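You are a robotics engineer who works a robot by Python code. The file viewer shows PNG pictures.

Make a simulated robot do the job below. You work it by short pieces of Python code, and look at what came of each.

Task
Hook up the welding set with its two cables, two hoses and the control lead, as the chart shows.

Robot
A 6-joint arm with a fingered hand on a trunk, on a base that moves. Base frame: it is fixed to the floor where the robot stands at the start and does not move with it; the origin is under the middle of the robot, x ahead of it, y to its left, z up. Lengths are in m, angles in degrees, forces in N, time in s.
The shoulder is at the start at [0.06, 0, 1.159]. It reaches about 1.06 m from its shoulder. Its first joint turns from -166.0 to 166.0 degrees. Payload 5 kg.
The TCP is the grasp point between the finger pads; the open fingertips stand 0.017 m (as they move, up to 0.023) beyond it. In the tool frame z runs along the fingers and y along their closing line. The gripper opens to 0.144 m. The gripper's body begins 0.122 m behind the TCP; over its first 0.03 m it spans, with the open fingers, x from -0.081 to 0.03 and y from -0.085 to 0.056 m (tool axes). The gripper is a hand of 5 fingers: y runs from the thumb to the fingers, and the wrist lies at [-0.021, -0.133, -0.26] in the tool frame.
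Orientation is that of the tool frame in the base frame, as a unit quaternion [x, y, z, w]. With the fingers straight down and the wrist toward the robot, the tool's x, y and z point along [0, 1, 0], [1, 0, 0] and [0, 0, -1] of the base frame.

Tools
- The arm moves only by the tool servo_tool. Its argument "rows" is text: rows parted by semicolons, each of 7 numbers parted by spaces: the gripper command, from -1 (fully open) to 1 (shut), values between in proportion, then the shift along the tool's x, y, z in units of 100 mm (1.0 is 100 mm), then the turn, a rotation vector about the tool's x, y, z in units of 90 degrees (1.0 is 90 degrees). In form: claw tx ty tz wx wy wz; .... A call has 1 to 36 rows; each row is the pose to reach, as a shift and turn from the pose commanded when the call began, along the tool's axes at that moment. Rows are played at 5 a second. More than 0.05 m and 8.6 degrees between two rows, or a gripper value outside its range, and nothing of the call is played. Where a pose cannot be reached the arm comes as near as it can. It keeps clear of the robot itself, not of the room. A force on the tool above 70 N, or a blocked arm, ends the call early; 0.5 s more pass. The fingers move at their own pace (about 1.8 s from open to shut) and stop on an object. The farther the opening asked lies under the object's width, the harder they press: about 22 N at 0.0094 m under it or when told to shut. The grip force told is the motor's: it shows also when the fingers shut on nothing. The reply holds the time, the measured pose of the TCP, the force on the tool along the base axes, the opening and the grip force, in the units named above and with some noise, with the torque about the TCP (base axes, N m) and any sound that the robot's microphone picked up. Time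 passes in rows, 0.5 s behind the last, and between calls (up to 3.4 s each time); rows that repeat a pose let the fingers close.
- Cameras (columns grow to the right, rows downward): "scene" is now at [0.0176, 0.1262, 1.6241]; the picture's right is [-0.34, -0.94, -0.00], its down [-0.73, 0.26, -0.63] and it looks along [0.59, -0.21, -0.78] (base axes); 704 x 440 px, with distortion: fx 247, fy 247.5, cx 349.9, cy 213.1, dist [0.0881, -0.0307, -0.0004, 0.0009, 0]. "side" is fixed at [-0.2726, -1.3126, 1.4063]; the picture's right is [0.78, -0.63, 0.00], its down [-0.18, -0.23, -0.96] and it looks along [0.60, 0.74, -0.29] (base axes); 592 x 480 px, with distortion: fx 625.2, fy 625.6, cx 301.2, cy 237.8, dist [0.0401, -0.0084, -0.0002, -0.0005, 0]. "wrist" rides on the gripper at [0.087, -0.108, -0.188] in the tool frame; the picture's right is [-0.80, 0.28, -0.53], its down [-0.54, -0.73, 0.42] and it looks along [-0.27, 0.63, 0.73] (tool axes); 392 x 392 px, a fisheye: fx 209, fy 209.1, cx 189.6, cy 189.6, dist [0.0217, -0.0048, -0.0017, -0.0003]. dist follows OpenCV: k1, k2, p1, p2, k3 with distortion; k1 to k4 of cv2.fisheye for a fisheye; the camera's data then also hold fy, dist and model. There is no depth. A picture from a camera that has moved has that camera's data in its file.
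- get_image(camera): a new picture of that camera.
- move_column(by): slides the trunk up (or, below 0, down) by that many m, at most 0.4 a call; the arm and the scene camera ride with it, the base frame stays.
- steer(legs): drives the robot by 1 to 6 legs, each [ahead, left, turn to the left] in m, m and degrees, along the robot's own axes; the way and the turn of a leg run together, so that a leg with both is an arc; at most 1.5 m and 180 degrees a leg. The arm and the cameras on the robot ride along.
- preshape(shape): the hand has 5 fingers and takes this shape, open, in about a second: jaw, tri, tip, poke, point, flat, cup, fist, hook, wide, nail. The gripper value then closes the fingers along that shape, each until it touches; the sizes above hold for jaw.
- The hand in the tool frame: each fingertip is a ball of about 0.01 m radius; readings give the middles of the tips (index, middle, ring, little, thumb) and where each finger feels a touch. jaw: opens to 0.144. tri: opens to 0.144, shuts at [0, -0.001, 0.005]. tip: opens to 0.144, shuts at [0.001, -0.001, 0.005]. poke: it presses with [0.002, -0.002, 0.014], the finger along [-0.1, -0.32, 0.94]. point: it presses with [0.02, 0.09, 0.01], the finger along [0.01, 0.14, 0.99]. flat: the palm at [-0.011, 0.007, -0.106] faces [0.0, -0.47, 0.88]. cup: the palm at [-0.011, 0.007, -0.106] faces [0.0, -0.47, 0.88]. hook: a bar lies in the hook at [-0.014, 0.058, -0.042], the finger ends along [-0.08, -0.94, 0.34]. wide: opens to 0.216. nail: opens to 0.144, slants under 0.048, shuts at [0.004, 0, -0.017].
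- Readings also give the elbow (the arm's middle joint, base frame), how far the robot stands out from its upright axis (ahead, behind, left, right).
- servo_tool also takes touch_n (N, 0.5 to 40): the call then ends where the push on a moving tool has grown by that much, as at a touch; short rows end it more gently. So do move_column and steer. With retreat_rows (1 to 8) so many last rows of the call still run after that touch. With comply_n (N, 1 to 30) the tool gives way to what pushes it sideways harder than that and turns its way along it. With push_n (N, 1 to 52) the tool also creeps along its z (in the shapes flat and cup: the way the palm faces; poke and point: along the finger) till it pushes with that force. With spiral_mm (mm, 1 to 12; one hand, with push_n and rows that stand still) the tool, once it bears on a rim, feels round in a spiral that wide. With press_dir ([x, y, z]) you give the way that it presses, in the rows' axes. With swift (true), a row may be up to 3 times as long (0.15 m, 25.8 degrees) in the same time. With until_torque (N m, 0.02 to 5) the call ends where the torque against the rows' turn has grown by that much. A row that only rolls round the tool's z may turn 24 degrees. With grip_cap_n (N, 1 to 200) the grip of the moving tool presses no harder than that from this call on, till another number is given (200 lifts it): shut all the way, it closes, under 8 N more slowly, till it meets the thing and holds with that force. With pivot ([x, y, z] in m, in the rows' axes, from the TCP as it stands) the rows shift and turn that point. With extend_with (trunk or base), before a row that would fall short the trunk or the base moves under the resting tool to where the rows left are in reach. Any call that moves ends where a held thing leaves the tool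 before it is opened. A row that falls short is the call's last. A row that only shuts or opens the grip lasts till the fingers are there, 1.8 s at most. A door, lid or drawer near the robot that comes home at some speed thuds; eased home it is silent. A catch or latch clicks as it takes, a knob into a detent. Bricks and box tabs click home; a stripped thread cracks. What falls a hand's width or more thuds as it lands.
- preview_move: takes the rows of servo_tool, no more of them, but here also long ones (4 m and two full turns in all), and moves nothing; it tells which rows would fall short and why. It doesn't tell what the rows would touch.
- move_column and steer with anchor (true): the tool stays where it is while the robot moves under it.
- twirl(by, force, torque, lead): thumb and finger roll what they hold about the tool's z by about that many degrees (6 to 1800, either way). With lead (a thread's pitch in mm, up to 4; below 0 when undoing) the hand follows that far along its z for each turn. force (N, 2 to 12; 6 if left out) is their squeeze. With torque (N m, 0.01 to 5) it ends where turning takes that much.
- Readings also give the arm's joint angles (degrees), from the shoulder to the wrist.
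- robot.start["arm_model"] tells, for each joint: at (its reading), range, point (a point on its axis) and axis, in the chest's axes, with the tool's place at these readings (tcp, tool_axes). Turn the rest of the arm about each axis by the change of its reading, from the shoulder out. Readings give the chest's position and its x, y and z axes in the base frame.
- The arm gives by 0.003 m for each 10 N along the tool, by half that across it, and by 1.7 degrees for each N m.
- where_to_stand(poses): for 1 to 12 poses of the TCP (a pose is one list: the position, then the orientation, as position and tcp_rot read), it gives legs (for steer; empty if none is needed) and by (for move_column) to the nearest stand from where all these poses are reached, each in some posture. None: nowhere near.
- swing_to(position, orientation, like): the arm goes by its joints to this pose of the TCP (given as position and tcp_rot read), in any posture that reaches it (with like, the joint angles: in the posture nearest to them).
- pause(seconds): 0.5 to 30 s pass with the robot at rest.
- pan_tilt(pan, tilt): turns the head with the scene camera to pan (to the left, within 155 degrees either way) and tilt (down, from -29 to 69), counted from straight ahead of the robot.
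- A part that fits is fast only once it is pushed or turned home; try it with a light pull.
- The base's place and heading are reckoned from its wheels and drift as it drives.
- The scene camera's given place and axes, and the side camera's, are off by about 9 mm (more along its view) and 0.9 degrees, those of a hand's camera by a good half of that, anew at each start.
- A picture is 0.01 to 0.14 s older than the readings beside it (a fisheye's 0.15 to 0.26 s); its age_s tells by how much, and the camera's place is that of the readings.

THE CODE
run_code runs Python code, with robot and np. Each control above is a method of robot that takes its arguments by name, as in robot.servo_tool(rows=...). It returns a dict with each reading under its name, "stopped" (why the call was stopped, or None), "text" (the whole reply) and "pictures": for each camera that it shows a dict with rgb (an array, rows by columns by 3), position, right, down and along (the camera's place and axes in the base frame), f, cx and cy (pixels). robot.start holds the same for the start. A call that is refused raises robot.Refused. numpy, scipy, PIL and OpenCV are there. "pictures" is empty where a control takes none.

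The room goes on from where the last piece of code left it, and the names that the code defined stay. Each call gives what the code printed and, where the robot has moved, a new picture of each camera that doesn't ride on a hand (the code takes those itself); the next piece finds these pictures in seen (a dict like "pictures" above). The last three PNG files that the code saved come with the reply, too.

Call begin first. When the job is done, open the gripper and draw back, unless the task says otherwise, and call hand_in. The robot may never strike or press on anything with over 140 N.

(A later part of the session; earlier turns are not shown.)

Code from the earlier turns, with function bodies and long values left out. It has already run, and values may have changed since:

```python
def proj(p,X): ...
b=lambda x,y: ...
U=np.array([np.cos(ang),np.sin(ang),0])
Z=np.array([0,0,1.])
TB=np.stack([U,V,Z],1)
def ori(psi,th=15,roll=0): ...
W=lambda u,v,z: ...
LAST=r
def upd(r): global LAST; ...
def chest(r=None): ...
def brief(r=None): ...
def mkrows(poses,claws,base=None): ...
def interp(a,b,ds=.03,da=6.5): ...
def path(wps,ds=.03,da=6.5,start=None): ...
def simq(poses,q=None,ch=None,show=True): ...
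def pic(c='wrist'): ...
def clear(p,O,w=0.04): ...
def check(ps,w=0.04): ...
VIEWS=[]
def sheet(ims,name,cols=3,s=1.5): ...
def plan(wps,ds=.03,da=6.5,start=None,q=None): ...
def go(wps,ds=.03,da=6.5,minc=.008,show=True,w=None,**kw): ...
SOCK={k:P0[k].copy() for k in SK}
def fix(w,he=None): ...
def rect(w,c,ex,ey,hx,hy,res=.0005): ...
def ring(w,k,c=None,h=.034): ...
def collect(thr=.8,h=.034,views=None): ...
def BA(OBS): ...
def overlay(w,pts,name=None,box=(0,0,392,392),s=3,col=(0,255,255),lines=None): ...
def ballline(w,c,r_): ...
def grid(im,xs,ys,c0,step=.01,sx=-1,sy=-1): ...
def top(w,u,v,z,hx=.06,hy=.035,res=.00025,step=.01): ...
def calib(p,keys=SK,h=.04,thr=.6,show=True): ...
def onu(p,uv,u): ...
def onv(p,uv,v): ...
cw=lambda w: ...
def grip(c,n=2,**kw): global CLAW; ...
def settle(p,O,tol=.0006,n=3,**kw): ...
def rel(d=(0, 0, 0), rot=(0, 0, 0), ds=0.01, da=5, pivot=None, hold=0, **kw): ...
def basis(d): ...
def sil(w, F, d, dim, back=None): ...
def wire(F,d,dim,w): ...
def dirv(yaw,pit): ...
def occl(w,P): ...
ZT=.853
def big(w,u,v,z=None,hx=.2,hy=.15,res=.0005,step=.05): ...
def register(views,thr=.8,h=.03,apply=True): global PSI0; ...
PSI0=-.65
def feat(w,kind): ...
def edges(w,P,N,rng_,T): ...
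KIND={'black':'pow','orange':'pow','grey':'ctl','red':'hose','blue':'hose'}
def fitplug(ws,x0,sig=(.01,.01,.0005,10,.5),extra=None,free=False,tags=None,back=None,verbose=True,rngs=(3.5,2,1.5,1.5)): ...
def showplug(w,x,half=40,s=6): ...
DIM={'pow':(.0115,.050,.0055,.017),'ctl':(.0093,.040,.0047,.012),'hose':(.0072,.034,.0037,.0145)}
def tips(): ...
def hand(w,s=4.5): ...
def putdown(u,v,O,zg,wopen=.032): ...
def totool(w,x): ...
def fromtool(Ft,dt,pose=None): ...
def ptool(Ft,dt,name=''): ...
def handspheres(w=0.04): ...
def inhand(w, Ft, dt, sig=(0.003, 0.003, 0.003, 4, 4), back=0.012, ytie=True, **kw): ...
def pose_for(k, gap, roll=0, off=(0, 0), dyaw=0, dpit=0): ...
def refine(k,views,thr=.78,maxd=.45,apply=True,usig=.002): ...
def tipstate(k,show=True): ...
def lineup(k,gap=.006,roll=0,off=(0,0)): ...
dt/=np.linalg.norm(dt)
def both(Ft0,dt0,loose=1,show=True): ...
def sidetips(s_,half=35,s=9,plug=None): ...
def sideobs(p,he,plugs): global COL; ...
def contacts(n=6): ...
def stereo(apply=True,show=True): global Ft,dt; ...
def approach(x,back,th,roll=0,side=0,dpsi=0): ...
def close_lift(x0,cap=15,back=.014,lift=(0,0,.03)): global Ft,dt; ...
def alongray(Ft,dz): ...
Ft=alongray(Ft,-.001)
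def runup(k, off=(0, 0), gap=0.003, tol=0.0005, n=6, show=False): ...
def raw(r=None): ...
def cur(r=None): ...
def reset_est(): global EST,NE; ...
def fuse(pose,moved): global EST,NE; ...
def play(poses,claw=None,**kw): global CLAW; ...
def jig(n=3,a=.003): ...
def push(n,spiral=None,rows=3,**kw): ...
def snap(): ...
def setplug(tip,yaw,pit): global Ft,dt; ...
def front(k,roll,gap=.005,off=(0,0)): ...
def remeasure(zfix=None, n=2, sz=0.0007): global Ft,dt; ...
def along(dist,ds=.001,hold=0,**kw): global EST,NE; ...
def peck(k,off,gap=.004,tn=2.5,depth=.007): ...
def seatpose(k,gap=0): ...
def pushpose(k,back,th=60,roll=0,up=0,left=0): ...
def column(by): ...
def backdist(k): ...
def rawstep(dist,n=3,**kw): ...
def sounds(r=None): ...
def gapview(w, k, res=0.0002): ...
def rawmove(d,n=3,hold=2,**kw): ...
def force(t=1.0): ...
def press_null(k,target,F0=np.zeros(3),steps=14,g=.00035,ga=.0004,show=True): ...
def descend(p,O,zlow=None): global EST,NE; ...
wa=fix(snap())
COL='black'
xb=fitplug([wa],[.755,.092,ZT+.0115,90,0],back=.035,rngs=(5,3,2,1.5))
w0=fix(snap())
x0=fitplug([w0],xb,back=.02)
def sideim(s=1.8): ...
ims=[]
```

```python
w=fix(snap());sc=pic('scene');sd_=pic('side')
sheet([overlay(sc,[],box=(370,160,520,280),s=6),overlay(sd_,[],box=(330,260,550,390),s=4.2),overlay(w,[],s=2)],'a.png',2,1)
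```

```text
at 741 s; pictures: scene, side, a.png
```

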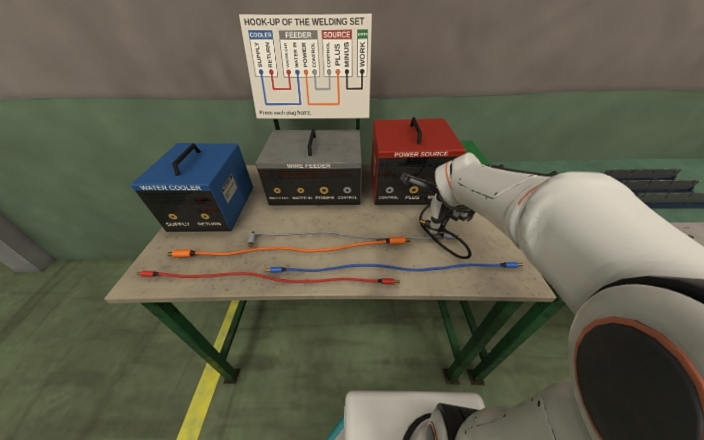

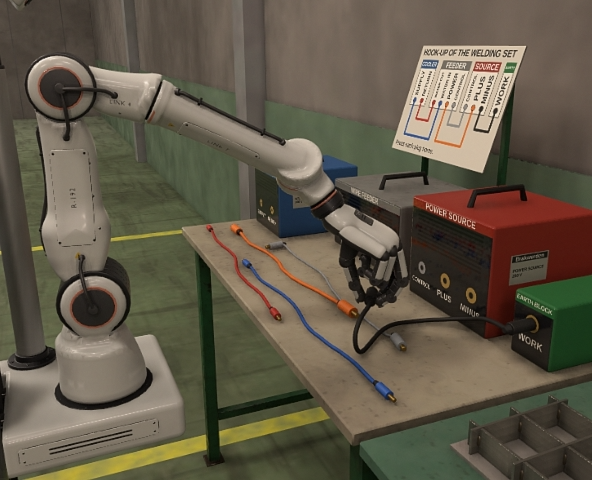

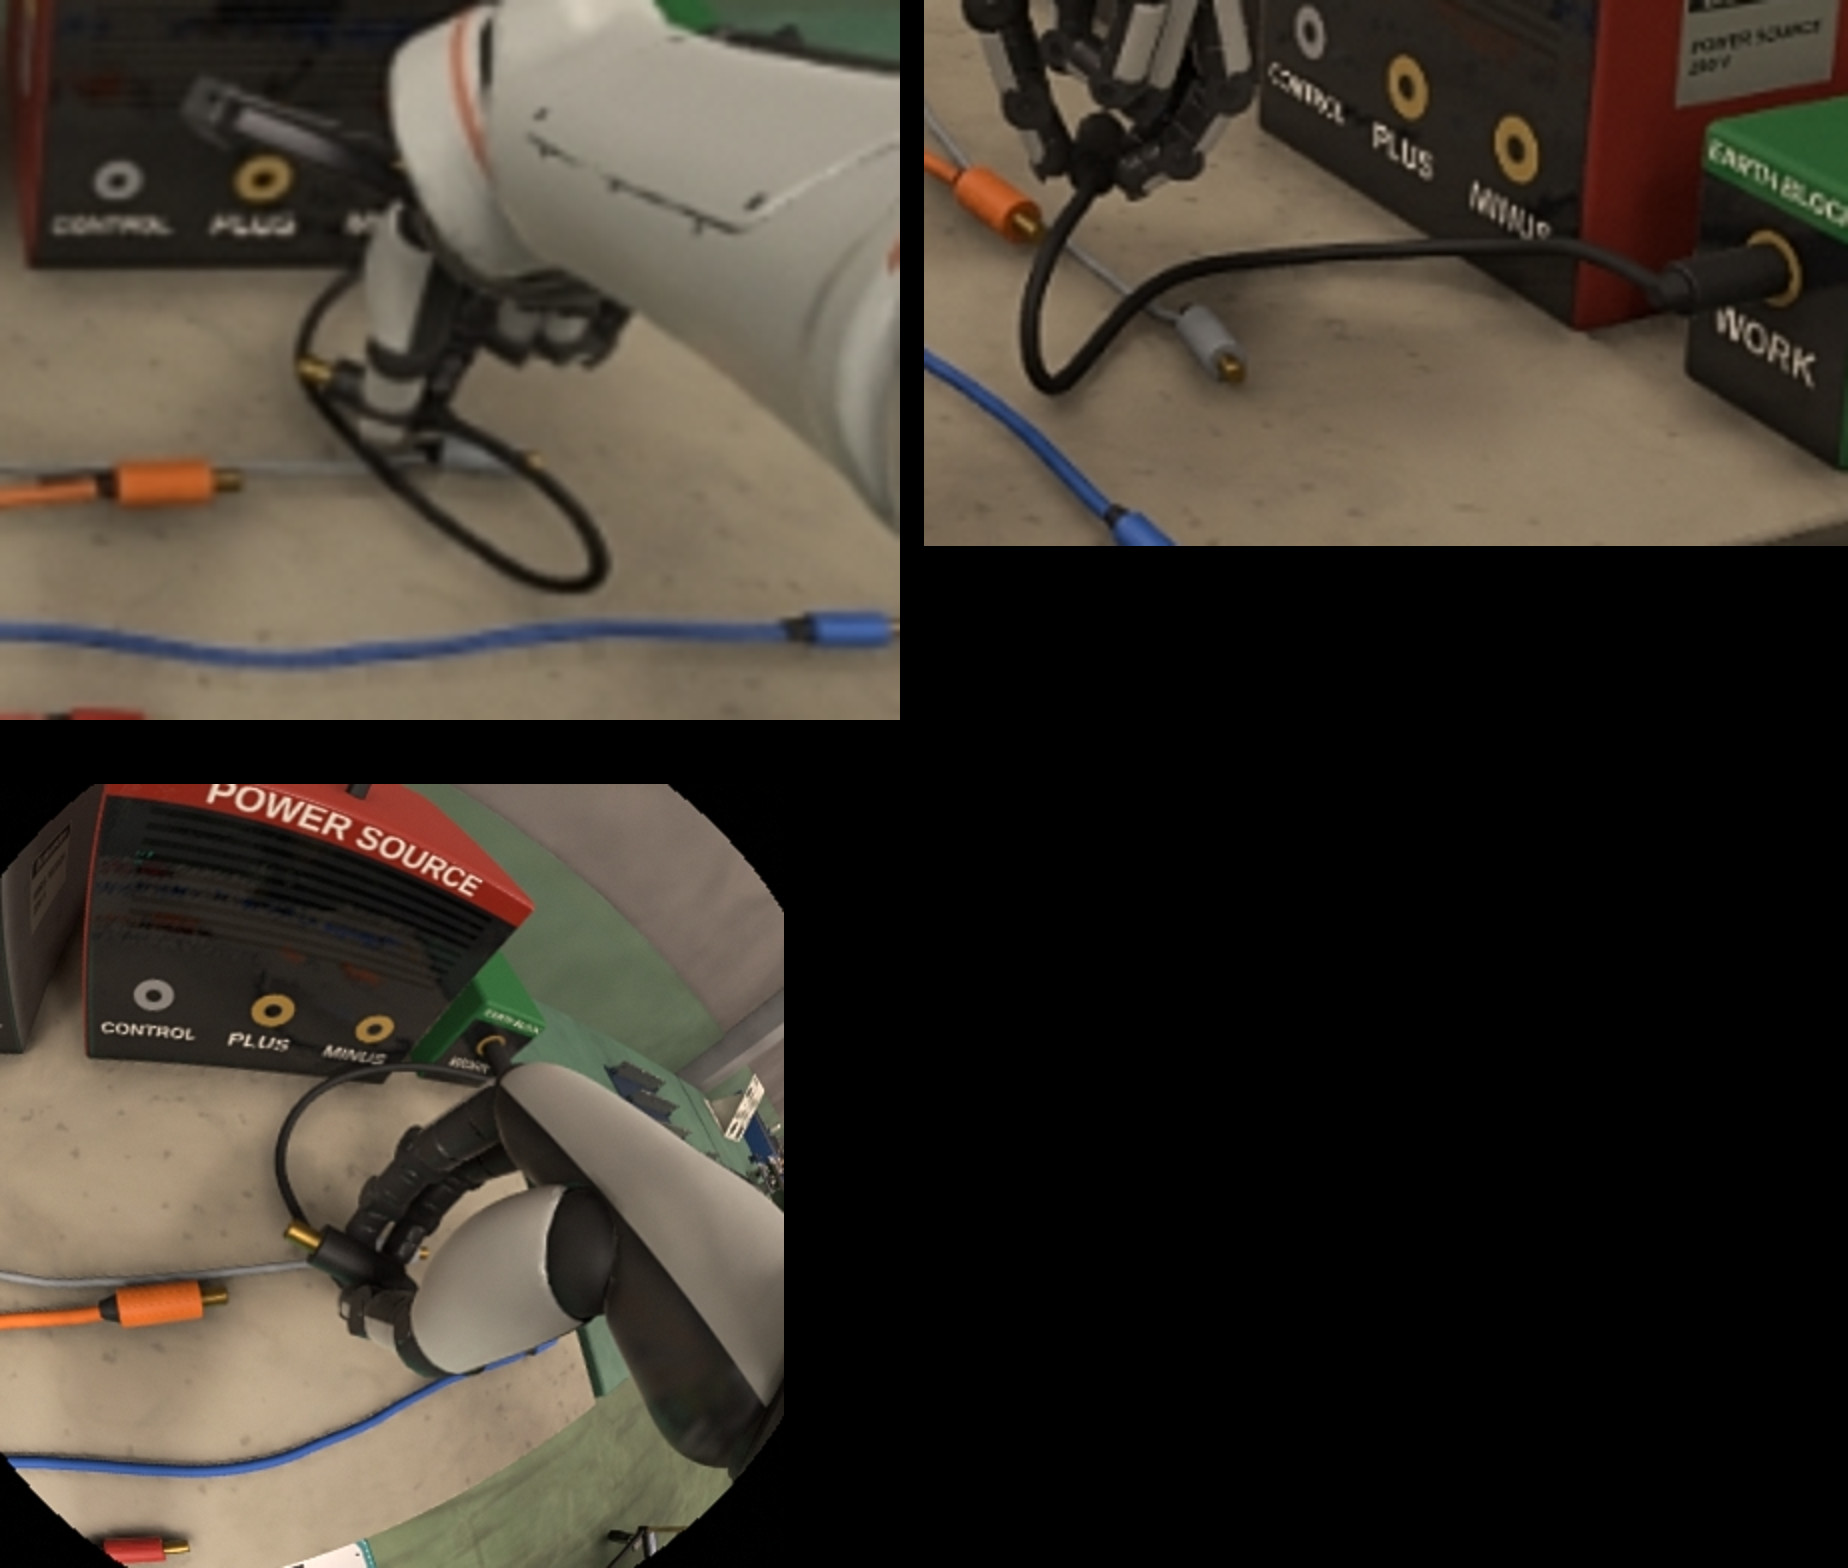

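```python
ims=[]
for (u,v,z,psi) in [(.60,-.20,1.0,75),(.54,-.04,1.02,95),(.57,-.07,1.0,45)]:
    go([(W(u,v,z),ori(psi,4))],ds=.012,da=4);ims.append(sideim())
sheet(ims,'a.png',3,1)
```

```text
t 744.2 uvz [ 0.5967 -0.1972  1.0027] psi 74.8 th 4.0 roll 0.1 F [-0.4  0.2 -0.7] T [ 0.03 -0.03 -0.03] w 0.0182 gf 18.3 q [-11.2, -23.0, 0.0, 128.0, -31.4, 48.1, 25.3] stop None
   >> touch: [[0.0135, 0.0112, 0.0051], [-0.0123, 0.012, 0.0057], -, -, [0.0, -0.0126, 0.0041]]
t 747.6 uvz [ 0.5412 -0.0419  1.0201] psi 95.3 th 3.8 roll -0.2 F [-0.2 -0.1 -1.4] T [ 0.02 -0.01  0.  ] w 0.0174 gf 18.4 q [-33.4, -24.1, 0.0, 126.3, -33.2, 51.6, 25.6] stop None
   >> touch: [[0.0123, 0.0108, 0.0051], [-0.012, 0.0125, 0.0047], -, -, [0.0001, -0.0121, 0.0045]]
t 751.5 uvz [ 0.5705 -0.0702  0.9989] psi 44.9 th 4.2 roll 0.2 F [ 0.8 -1.2 -0.8] T [ 0.02 -0.04  0.09] w 0.0175 gf 18.0 q [-41.5, -9.5, 0.0, 116.9, -63.2, 83.7, 76.3] stop None
   >> touch: [[0.0098, 0.0109, 0.0061], [-0.0124, 0.012, 0.0055], -, -, [0.0001, -0.0117, 0.0034]]
at 751 s; pictures: scene, side, a.png
```

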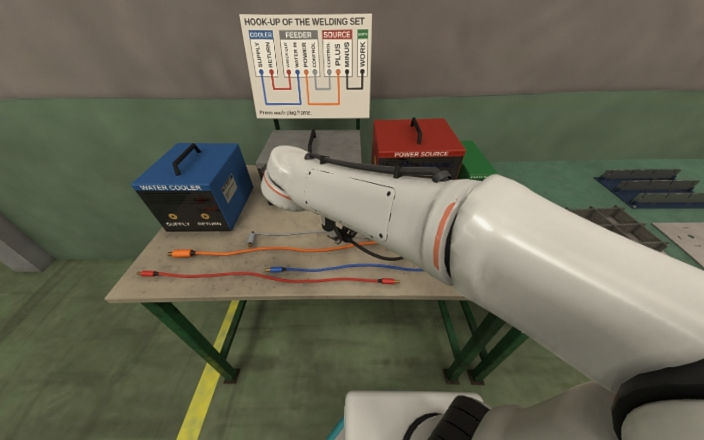

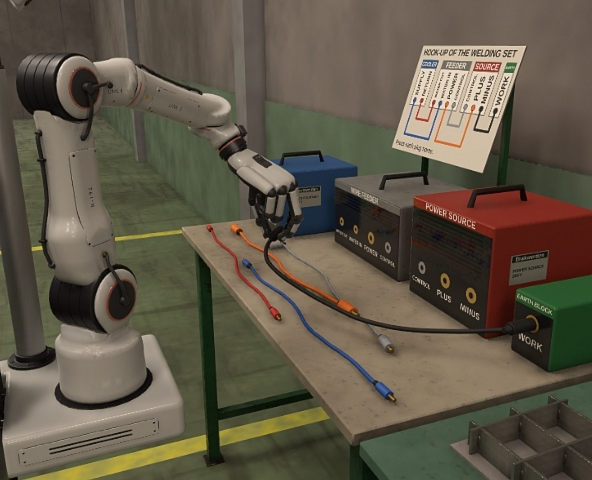

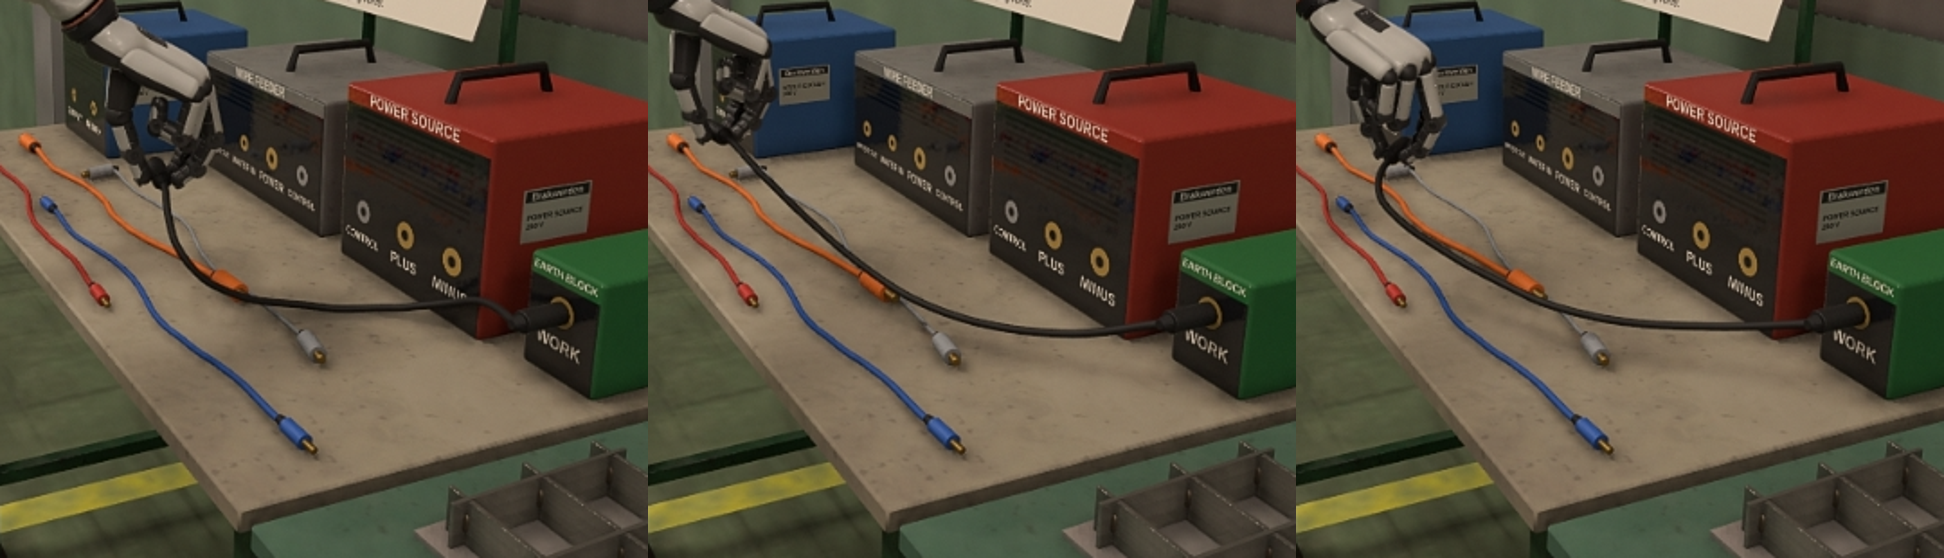

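```python
ims=[]
for (u,v,z,psi) in [(.62,-.14,.975,15),(.68,-.25,.96,0),(.73,-.37,.945,0)]:
    go([(W(u,v,z),ori(psi,4))],ds=.012,da=4);ims.append(sideim())
sheet(ims,'a.png',3,1)
```

```text
t 754.0 uvz [ 0.6201 -0.1412  0.9732] psi 14.9 th 4.0 roll -0.4 F [-0.1  0.3 -0.9] T [ 0.01 -0.07  0.06] w 0.0175 gf 18.3 q [-31.7, 2.6, 0.0, 108.1, -66.3, 96.0, 88.9] stop None
   >> touch: [[0.0113, 0.0108, 0.0057], [-0.0131, 0.0117, 0.0048], -, -, [-0.0003, -0.0118, 0.003]]
t 756.7 uvz [ 0.6794 -0.2517  0.9583] psi -0.1 th 3.8 roll 0.3 F [ 1.1  0.6 -1.1] T [-0.03 -0.01 -0.05] w 0.0184 gf 17.9 q [-16.4, 10.5, 0.0, 100.6, -65.5, 95.3, 88.9] stop None
   >> touch: [[0.0112, 0.0111, 0.0059], [-0.013, 0.0109, 0.0051], -, -, [0.0007, -0.013, 0.0035]]
t 759.5 uvz [ 0.7309 -0.3709  0.9434] psi -0.2 th 3.9 roll -0.0 F [-1.   0.4 -0.5] T [-0.03 -0.01 -0.05] w 0.0176 gf 17.6 q [-2.6, 16.0, 0.0, 95.7, -64.1, 84.3, 83.6] stop None
   >> touch: [[0.0131, 0.0108, 0.0061], [-0.0137, 0.0107, 0.0045], -, -, [-0.0003, -0.0126, 0.0034]]
at 759 s; pictures: scene, side, a.png
```

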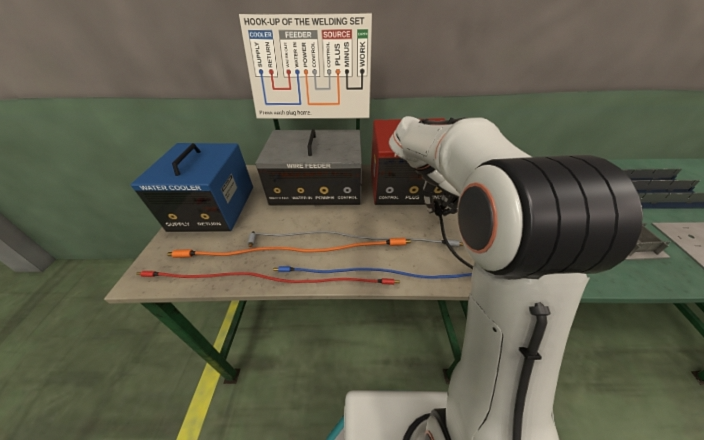

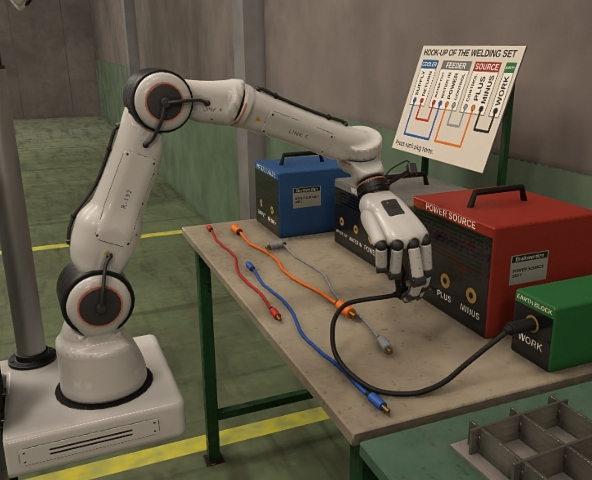

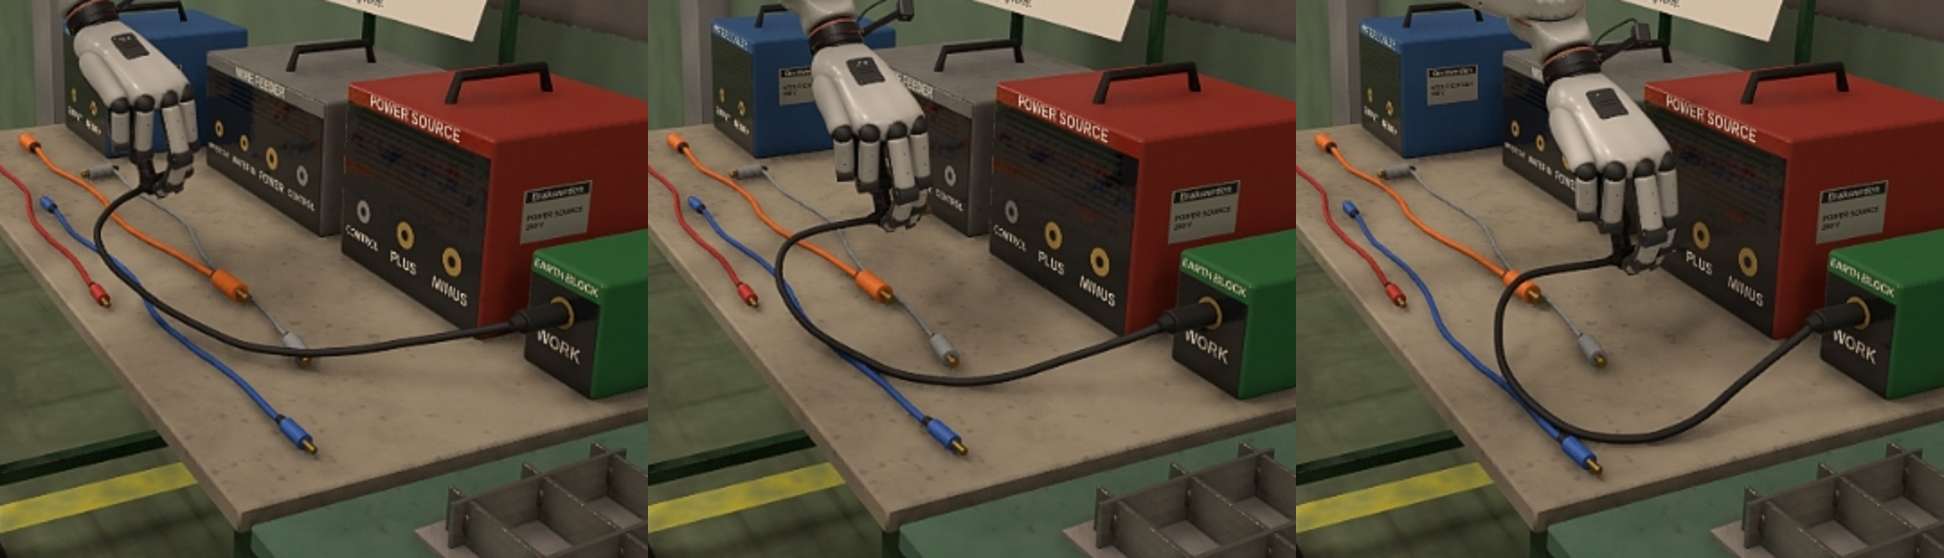

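```python
for ro in (15,20,25): print(ro,clear(*pose_for('minus',-.014,ro),.02))
RO=22
n1=len(VIEWS);ims=[]
for g_ in (.11,.085):
    go([pose_for('minus',g_,RO)],ds=.01,da=3,show=False);jig(2);ims.append(remeasure((5.5,3.5)))
    w=fix(VIEWS[-1]);X,sc,im=ring(w,'minus',h=.026);print(g_,round(sc,2),np.round((X-SOCK['minus'])@TB*1000,1),proj(w,X)-proj(w,SOCK['minus']))
refine('minus',range(n1,len(VIEWS)),apply=False);contacts(5)
sheet(ims,'a.png',3,1)
```

```text
15 ((0.0049, 'src', 9), 0.0556)
20 ((0.005, 'src', 9), 0.054)
25 ((0.0052, 'src', 9), 0.0525)
   in hand tip [48.3 -0.4  8.4] F mm [31.3 -0.4  7.4] yaw(y) -0.2 pitch(z) 3.5 axis at x=0 [ 0.  -0.3  5.5]
0.11 0.9 [-0.   0.5 -4.7] [0.8778 1.3875]
   in hand tip [48.3 -0.5  8.4] F mm [31.3 -0.5  7.4] yaw(y) -0.2 pitch(z) 3.5 axis at x=0 [ 0.  -0.3  5.5]
0.085 0.87 [-0.   2.  -3.7] [-0.3868  2.3145]
refine minus [99, 100, 101, 102] shift [-0.9  1.4 -1.2] sd [0.8 0.5 2.3] res [-0.6  0.5 -0.6  0.5  0.6 -0.5  0.6 -0.5]
    [ 0.8553 -0.4114  0.9248]
   contacts [[12.5, 10.2, 4.7], [-13.0, 11.1, 5.1], [0.3, -12.9, 3.8]] tips [[13.1, 17.8, 5.4], [-12.5, 18.9, 4.7], [-0.8, -20.9, 3.7]] w 18.6
at 770 s; pictures: scene, side, a.png
```

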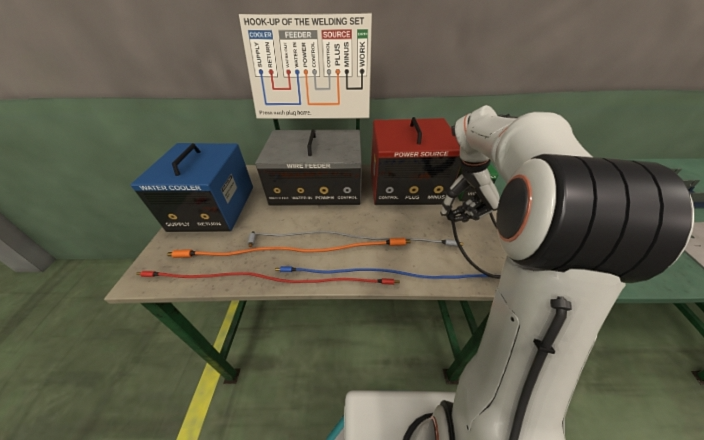

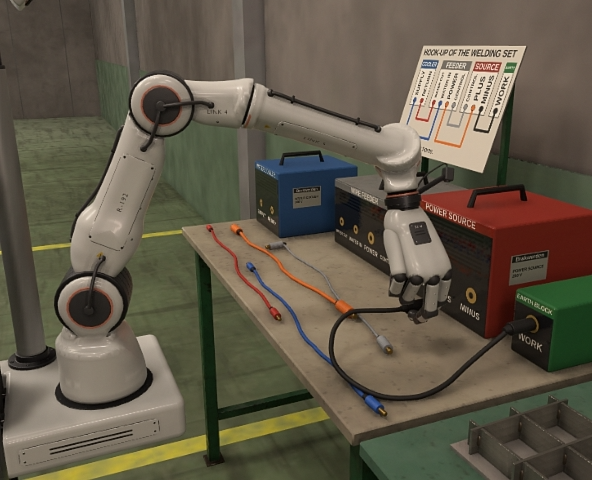

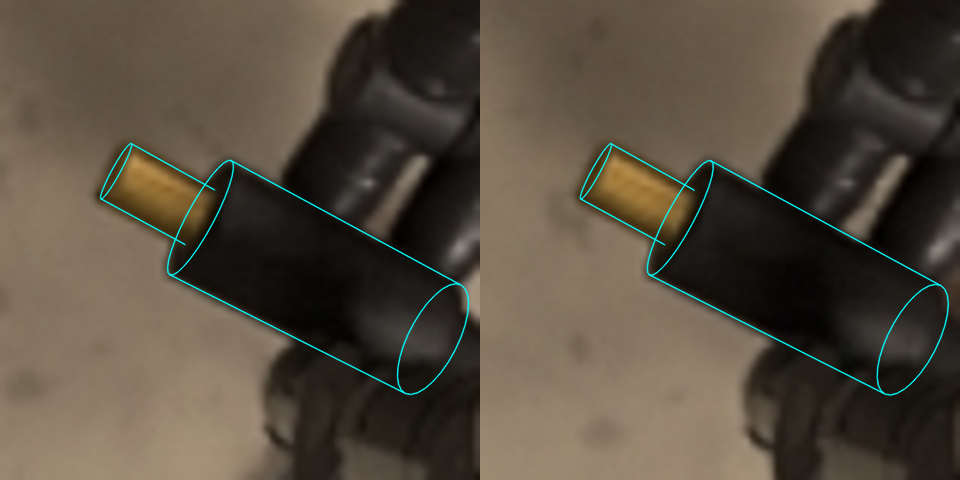

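```python
refine('minus',range(n1,len(VIEWS)))
def search(k,offs,tn=4.5,enter=.0025):
    for off in offs:
        d_,stp=peck(k,np.array(off)/1000,tn=tn)
        if d_>enter or not stp: print('ENTERED',off);return True
    return False
front('minus',RO,.006)
ok=search('minus',[(0,0),(0,-1.5),(0,1.5)])
w=fix(snap());sheet([showplug(w,fromtool(Ft,dt))],'a.png',3,1)
```

```text
refine minus [99, 100, 101, 102] shift [-0.9  1.4 -1.2] sd [0.8 0.5 2.3] res [-0.6  0.5 -0.6  0.5  0.6 -0.5  0.6 -0.5]
    [ 0.8544 -0.41    0.9236]
   tip depth -6.0 left -0.3 up -0.1 mm  yaw -0.0 pitch 0.0
peck [0. 0.] -> depth -1.8 (left 0.2 up -0.1) F [-2.7 -0.5 -1.3] stop []
peck [ 0.  -1.5] -> depth -0.4 (left -0.1 up -1.6) F [-2.5  0.1 -0.2] stop []
peck [0.  1.5] -> depth 4.7 (left -0.1 up 1.4) F [-0.9 -0.8 -0.9] stop []
ENTERED (0, 1.5)
at 790 s; pictures: scene, side, a.png
```

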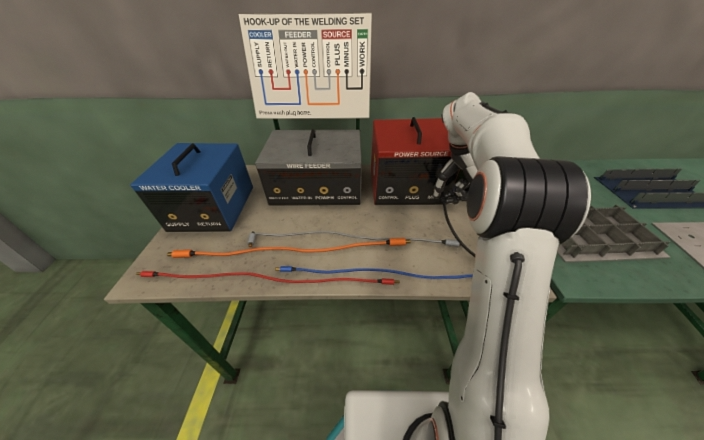

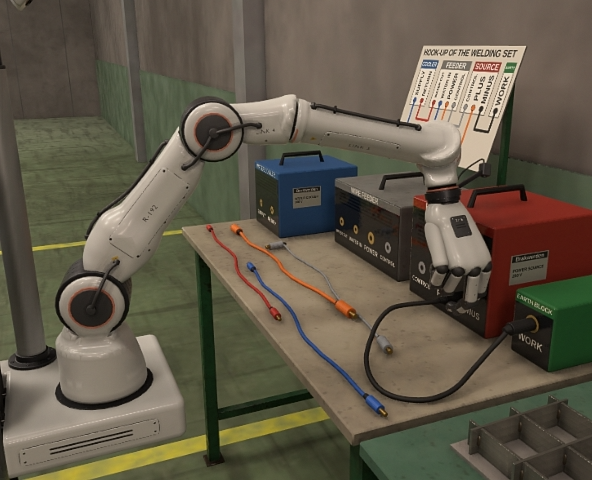

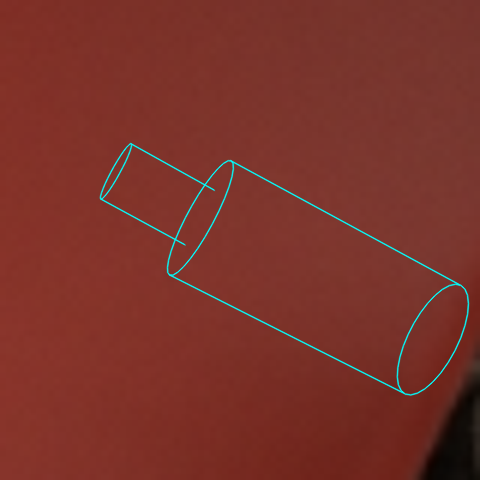

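```python
def depth(k):
    p,O=raw();return float((p+O@(Ft+dt*DIM[KIND[COL]][3])-SOCK[k])@dirv(PSI0,0))
def press_in(k,maxd,target=22,F0=(0,0,-.7),g=.0003,steps=14,step=.002):
    for i in range(steps):
        F=force()-F0;d=depth(k);print('  F',np.round(F,1),'depth %.1f'%(d*1000),'T',np.round(np.array(LAST['torque'])@TB,2),'w',LAST['grip_width'],sounds())
        if sounds(): return True
        if d>maxd or F[0]<-target: return False
        r=rawmove((step,np.clip(F[1]*g,-.001,.001),np.clip(F[2]*g,-.001,.001)))
        if sounds(): print(sounds(),'depth %.1f'%(depth(k)*1000));return True
    return False
snapd=press_in('minus',.0175);print(snapd,LAST.get('touch'))
```

```text
F [-0.9 -1.1 -0.9] depth 4.1 T [ 0.    0.06 -0.06] w 0.0187 []
  F [-5.7 -0.5 -0.3] depth 5.3 T [ 0.02  0.04 -0.05] w 0.0187 []
  F [-4.7 -0.5  0.1] depth 7.7 T [-0.04 -0.01 -0.07] w 0.0187 []
  F [-4.8 -0.1  0.7] depth 9.2 T [-0.02 -0.02  0.01] w 0.0181 []
  F [-7.  -0.4  0.7] depth 11.4 T [-0.03 -0.01 -0.03] w 0.0181 []
  F [-10.5  -0.6   0.7] depth 12.5 T [ 0.01  0.   -0.01] w 0.0181 []
  F [-12.4  -0.5   0.1] depth 11.1 T [-0.04  0.05  0.02] w 0.0181 []
  F [-14.9  -0.2   0.6] depth 13.7 T [-0.01  0.06 -0.01] w 0.0179 []
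  F [-11.    0.2   0.6] depth 16.6 T [-0.03  0.04  0.01] w 0.0179 []
  F [-11.7  -0.3   0. ] depth 19.5 T [-0.03  0.09 -0.03] w 0.0179 []
False [[0.0131, 0.0114, 0.0061], [-0.0143, 0.011, 0.0054], None, None, [-0.0004, -0.0116, 0.0038]]
at 810 s; pictures: scene, side
```

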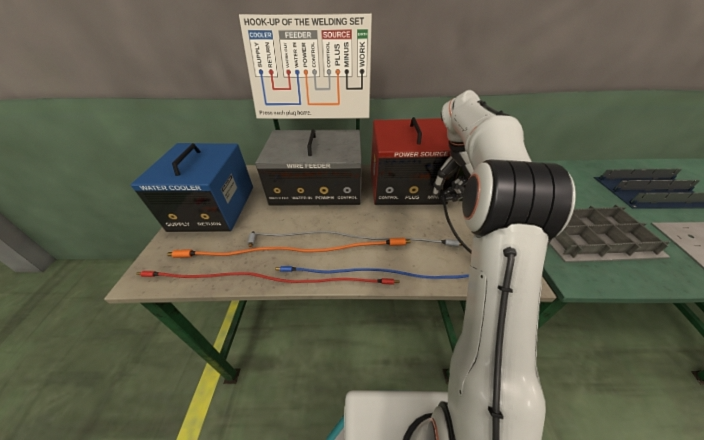

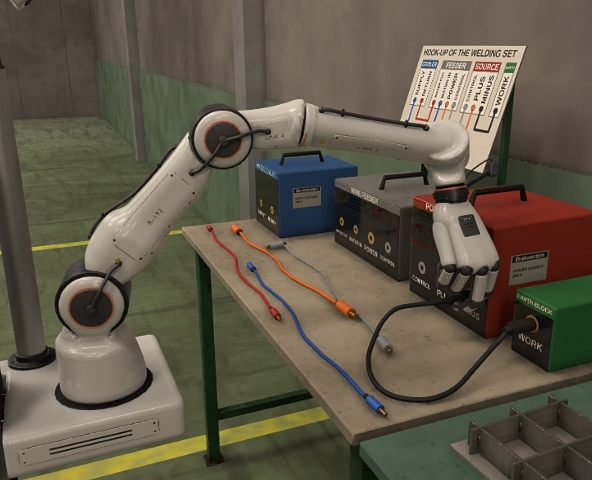

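```python
def release(wopen,unload=.004):
    rawmove((-unload,0,0));print(force(.5));grip(cw(wopen),2);brief()
    p,O=cur();play(path([(p-O[:,2]*.022-U*.004,O),(p-O[:,2]*.05-U*.04,O)],ds=.006));brief()
release(.034)
go([(W(.74,-.41,1.01),ori(5,20,15))],ds=.015,da=4)
upd(robot.preshape(shape='tip'));grip(cw(.026),grip_cap_n=16)
for th,ro in [(42,0),(42,15),(42,25)]:
    p,O=pushpose('minus',.066,th,ro)
    ps,Q,e,stp=plan([(p+Z*.05-U*.01,O),(p,O)]);print(th,ro,e,stp,np.round(Q[-1]),check(ps,.026))
jig(1);w=fix(snap());sheet([gapview(w,'minus')],'a.png',2,2)
```

```text
[-1.7983  1.5892 -2.11  ]
t 813.3 uvz [ 0.825  -0.4127  0.929 ] psi -2.3 th 3.3 roll 21.7 F [-0.2  0.2 -0.4] T [-0.04 -0.01 -0.04] w 0.0316 gf 0.1 q [11.1, 33.7, 0.0, 67.2, -40.7, 87.9, 58.8] stop None
t 816.1 uvz [ 0.7799 -0.4319  0.978 ] psi -2.1 th 3.3 roll 21.9 F [-0.5  0.1  0.1] T [-0.02 -0.01  0.  ] w 0.0316 gf 0.0 q [13.6, 25.7, 0.0, 73.0, -41.1, 89.9, 54.9] stop None
t 817.8 uvz [ 0.7396 -0.4087  1.0099] psi -0.7 th 19.3 roll 15.1 F [ 0.6 -0.2  0.3] T [0.   0.03 0.  ] w 0.0316 gf 0.0 q [11.0, 4.4, 0.0, 100.0, -38.7, 64.1, 74.7] stop None
42 0 7.974943759293543e-09 9.832523688259826 [  2.   8.   0. 120. -90.  43. 154.] ((0.0494, 'src', 0), 0.0507)
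42 15 1.6607428971431047e-08 9.616602665661844 [  9.   7.   0. 118. -60.  30. 136.] ((0.0494, 'src', 0), 0.0448)
42 25 2.236201385531479e-12 7.2479324958584215 [ 13.   7.   0. 116. -32.  26. 114.] ((0.0494, 'src', 0), 0.0408)
camera ahead of panel by -0.099, dist 0.327
at 822 s; pictures: scene, side, a.png
```

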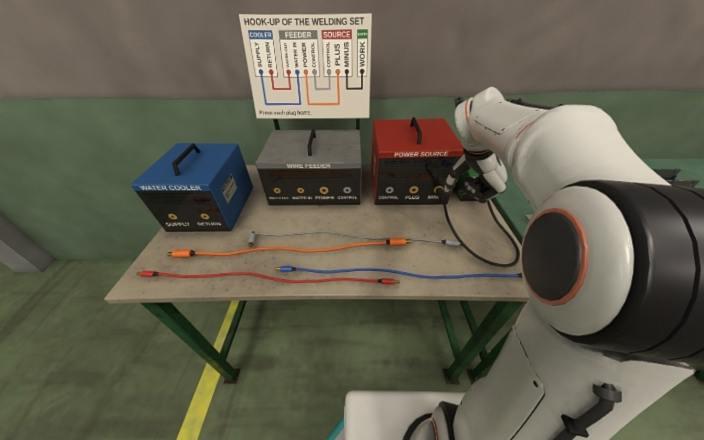

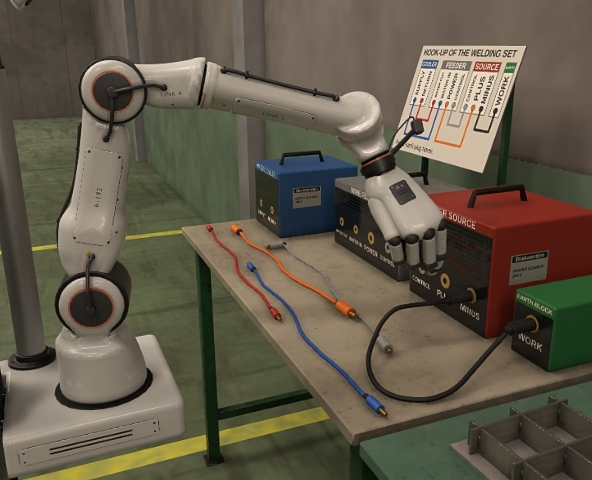

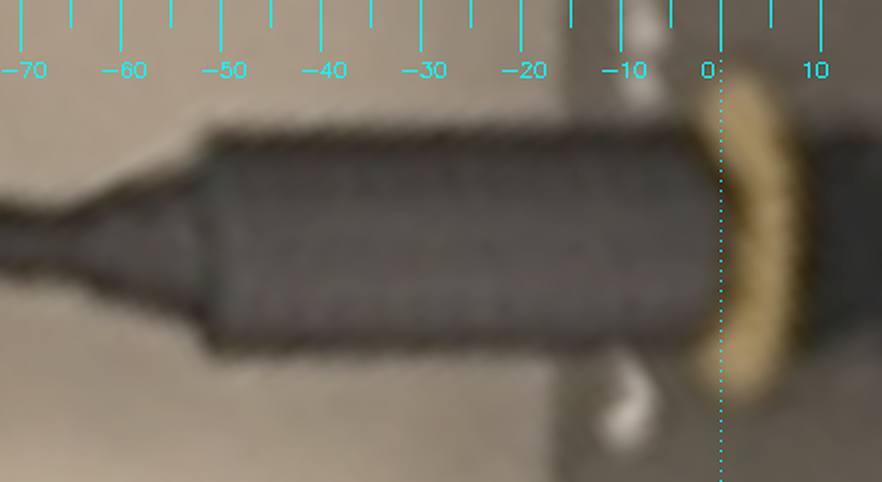

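```python
def press_home(k,target=30,F0=np.zeros(3),minback=40,g=.00035,steps=14,step=.002):
    for i in range(steps):
        F=force()-F0;print('  F',np.round(F,1),'back',backdist(k),'T',np.round(np.array(LAST['torque'])@TB,2),'w',LAST['grip_width'],np.round(np.array([t for t in (LAST.get('touch') or []) if t])*1000,1).tolist(),sounds())
        if sounds(): return True
        if backdist(k)<minback or F[0]<-target or np.hypot(F[1],F[2])>6: return False
        lat=np.hypot(F[1],F[2])
        r=rawmove((step*(1 if lat<2 else .3),np.clip(F[1]*g,-.0012,.0012),np.clip(F[2]*g,-.0012,.0012)))
        if sounds(): print(sounds(),backdist(k));return True
    return False
def straddle(k,back,th=42,roll=15,up=0,left=0):
    p,O=pushpose(k,back,th,roll,up,left)
    go([(p-O[:,2]*.045+Z*.01,O)],ds=.015,da=4,show=False);jig(3)
    play(interp(cur(),(p-O[:,2]*.02,O),ds=.005));F0=force(2)
    r=play(interp(cur(),(p,O),ds=.002),touch_n=3);brief();return F0
F0=straddle('minus',.064,up=.0008)
w=fix(snap());ims=[hand(w)]
grip(1,3,grip_cap_n=16);brief();ims.append(hand(pic()))
sheet(ims+[overlay(pic('side'),[],box=(400,240,520,360),s=4.8)],'a.png',3,1)
```

```text
t 833.4 uvz [ 0.7878 -0.4108  0.9265] psi -13.8 th 40.5 roll 14.8 F [-0.6  0.3  0.5] T [0.02 0.05 0.02] w 0.0254 gf 0.0 q [8.5, 7.1, 0.0, 117.6, -61.0, 29.8, 136.8] stop None
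t 835.8 uvz [ 0.7871 -0.4105  0.9269] psi -14.0 th 40.4 roll 15.1 F [-0.9 -0.7  0.5] T [ 0.03  0.02 -0.06] w 0.0002 gf 15.8 q [8.4, 7.0, 0.0, 117.5, -60.2, 30.0, 136.3] stop None
at 836 s; pictures: scene, side, a.png
```

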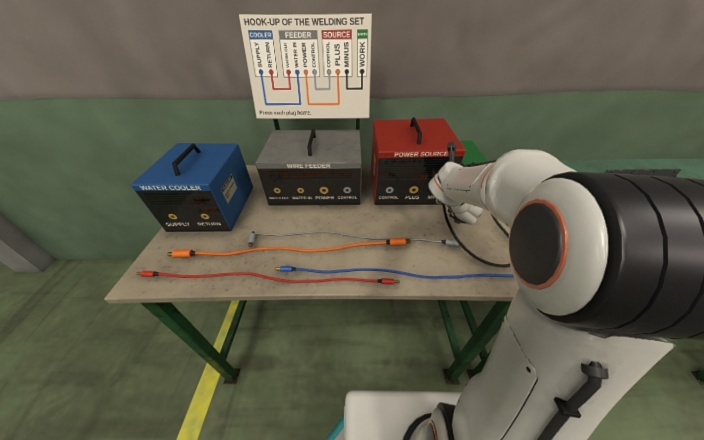

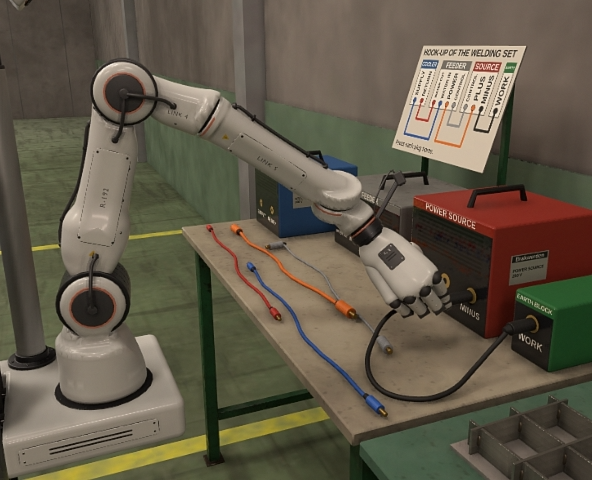

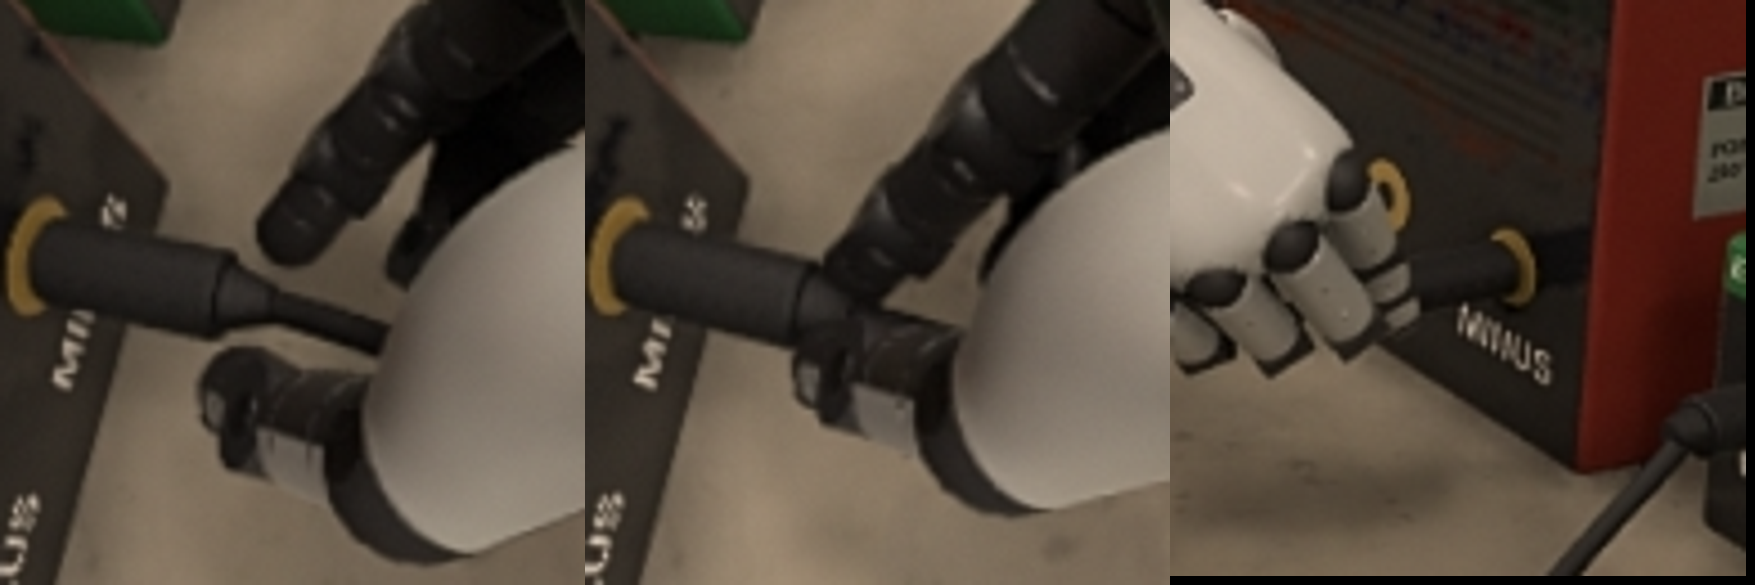

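```python
tips();reset_est()
snapd=press_home('minus',28,F0,minback=50);print(snapd)
sheet([hand(pic()),overlay(pic('side'),[],box=(400,240,520,360),s=4.8)],'a.png',3,1)
```

```text
tips [[0.002, 0.0089, 0.0069], [-0.0115, -0.0044, -0.0767], [-0.0007, -0.0157, 0.0048]]
  F [-0.9 -1.9  2.3] back 63.8 T [-0.02 -0.02 -0.04] w 0.0002 [] []
  F [-2.5  0.2  0.3] back 64.4 T [-0.02  0.03 -0.07] w 0.0002 [] []
  F [-7.2  0.2  0.3] back 64.1 T [0.01 0.03 0.01] w 0.0002 [[8.9, 7.4, 13.0]] []
  F [-11.5  -0.4   0.1] back 64.2 T [ 0.03  0.06 -0.01] w 0.0002 [[9.4, 7.9, 13.6]] []
  F [-13.9  -0.6   0.3] back 63.9 T [ 0.02  0.11 -0.01] w 0.0002 [[8.2, 8.1, 13.3]] []
['heard: snap'] 59.7
True
at 846 s; pictures: scene, side, a.png
```

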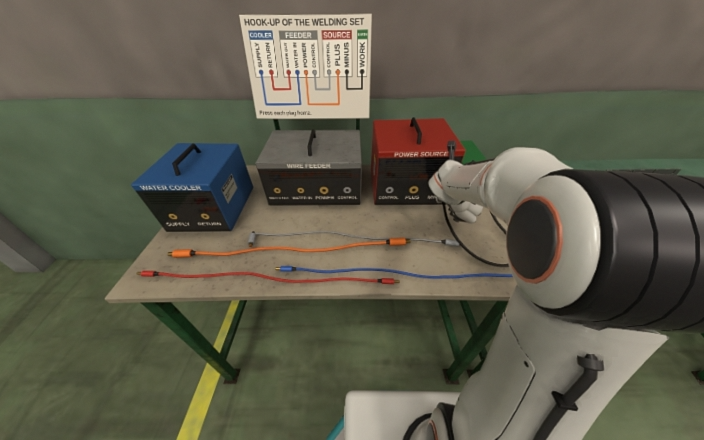

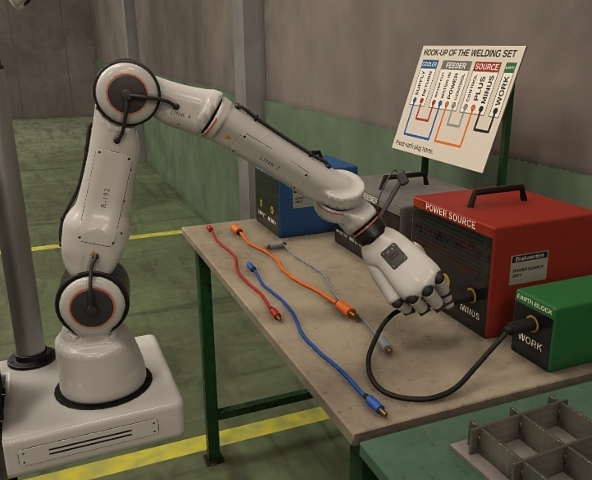

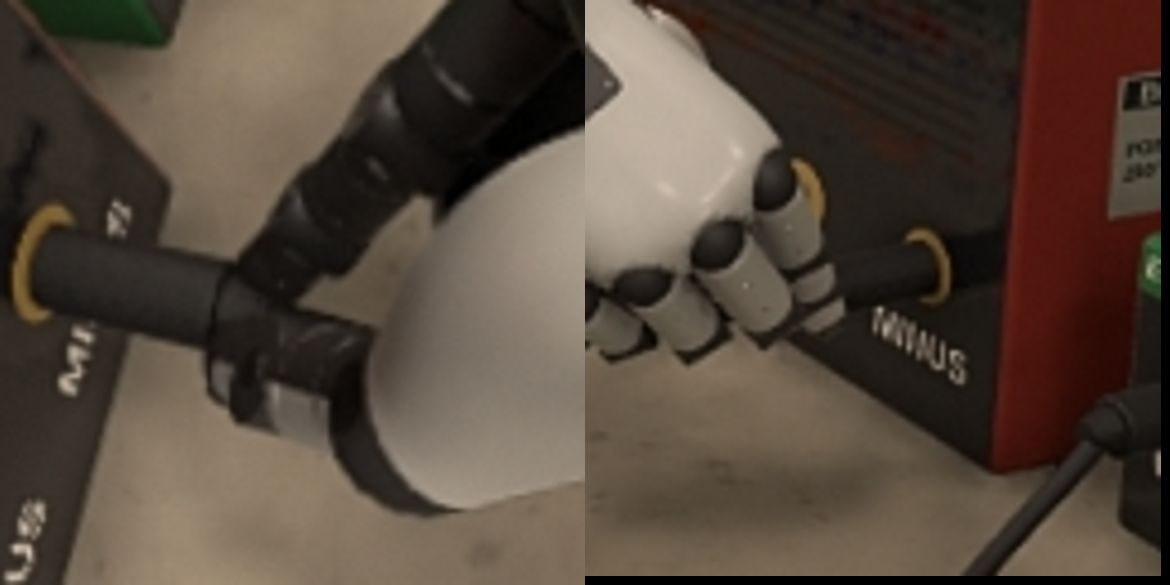

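```python
print(force())
release(.026,.005)
go([(W(.76,-.42,1.0),ori(0,12,15))],ds=.015,da=4);jig(1);w=fix(snap());ims=[gapview(w,'minus')]
upd(robot.preshape(shape='tri'));grip(cw(.030),grip_cap_n=15)
go([(W(.68,-.42,1.02),ori(60,8))]);wa=fix(snap())
go([(W(.68,.10,1.0),ori(90,5))]);jig(1);wb=fix(snap())
sheet([big(wa,.68,-.27),big(wb,.68,.27)]+ims,'a.png',2,1)
```

```text
[-15.7755  -0.1018   0.46  ]
[-5.3316  0.5247 -0.1   ]
t 851.0 uvz [ 0.7897 -0.4111  0.9275] psi -14.0 th 40.4 roll 15.1 F [ 0.1 -0.2 -0.5] T [ 0.02 -0.03  0.02] w 0.0281 gf 0.1 q [8.7, 7.3, 0.0, 117.0, -59.8, 29.9, 135.6] stop None
t 854.5 uvz [ 0.7173 -0.4229  0.965 ] psi -14.0 th 40.4 roll 15.1 F [-0.3  0.1  0.9] T [ 0.01 -0.01 -0.03] w 0.0278 gf 0.2 q [11.9, -6.0, 0.0, 126.1, -51.7, 30.7, 124.2] stop None
t 856.5 uvz [ 0.7607 -0.419   0.9993] psi -3.0 th 11.2 roll 14.7 F [ 0.  -0.4  0.3] T [-0.01 -0.01  0.  ] w 0.0278 gf 0.1 q [10.1, 14.3, 0.0, 87.5, -44.2, 77.7, 69.7] stop None
camera ahead of panel by -0.046, dist 0.300
t 863.9 uvz [ 0.6795 -0.4192  1.0186] psi 60.3 th 8.1 roll -0.5 F [ 0.5 -0.2  0.1] T [ 0.02 -0.04  0.04] w 0.0277 gf 0.1 q [20.7, -7.4, 0.0, 112.8, -9.3, 42.3, -0.5] stop None
t 868.5 uvz [0.6805 0.1008 0.9998] psi 89.9 th 4.7 roll 0.1 F [ 0.2 -0.1  0.3] T [-0.    0.01  0.04] w 0.0277 gf 0.1 q [-39.6, 8.9, 0.0, 96.8, -41.5, 52.8, 41.5] stop None
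at 870 s; pictures: scene, side, a.png
```

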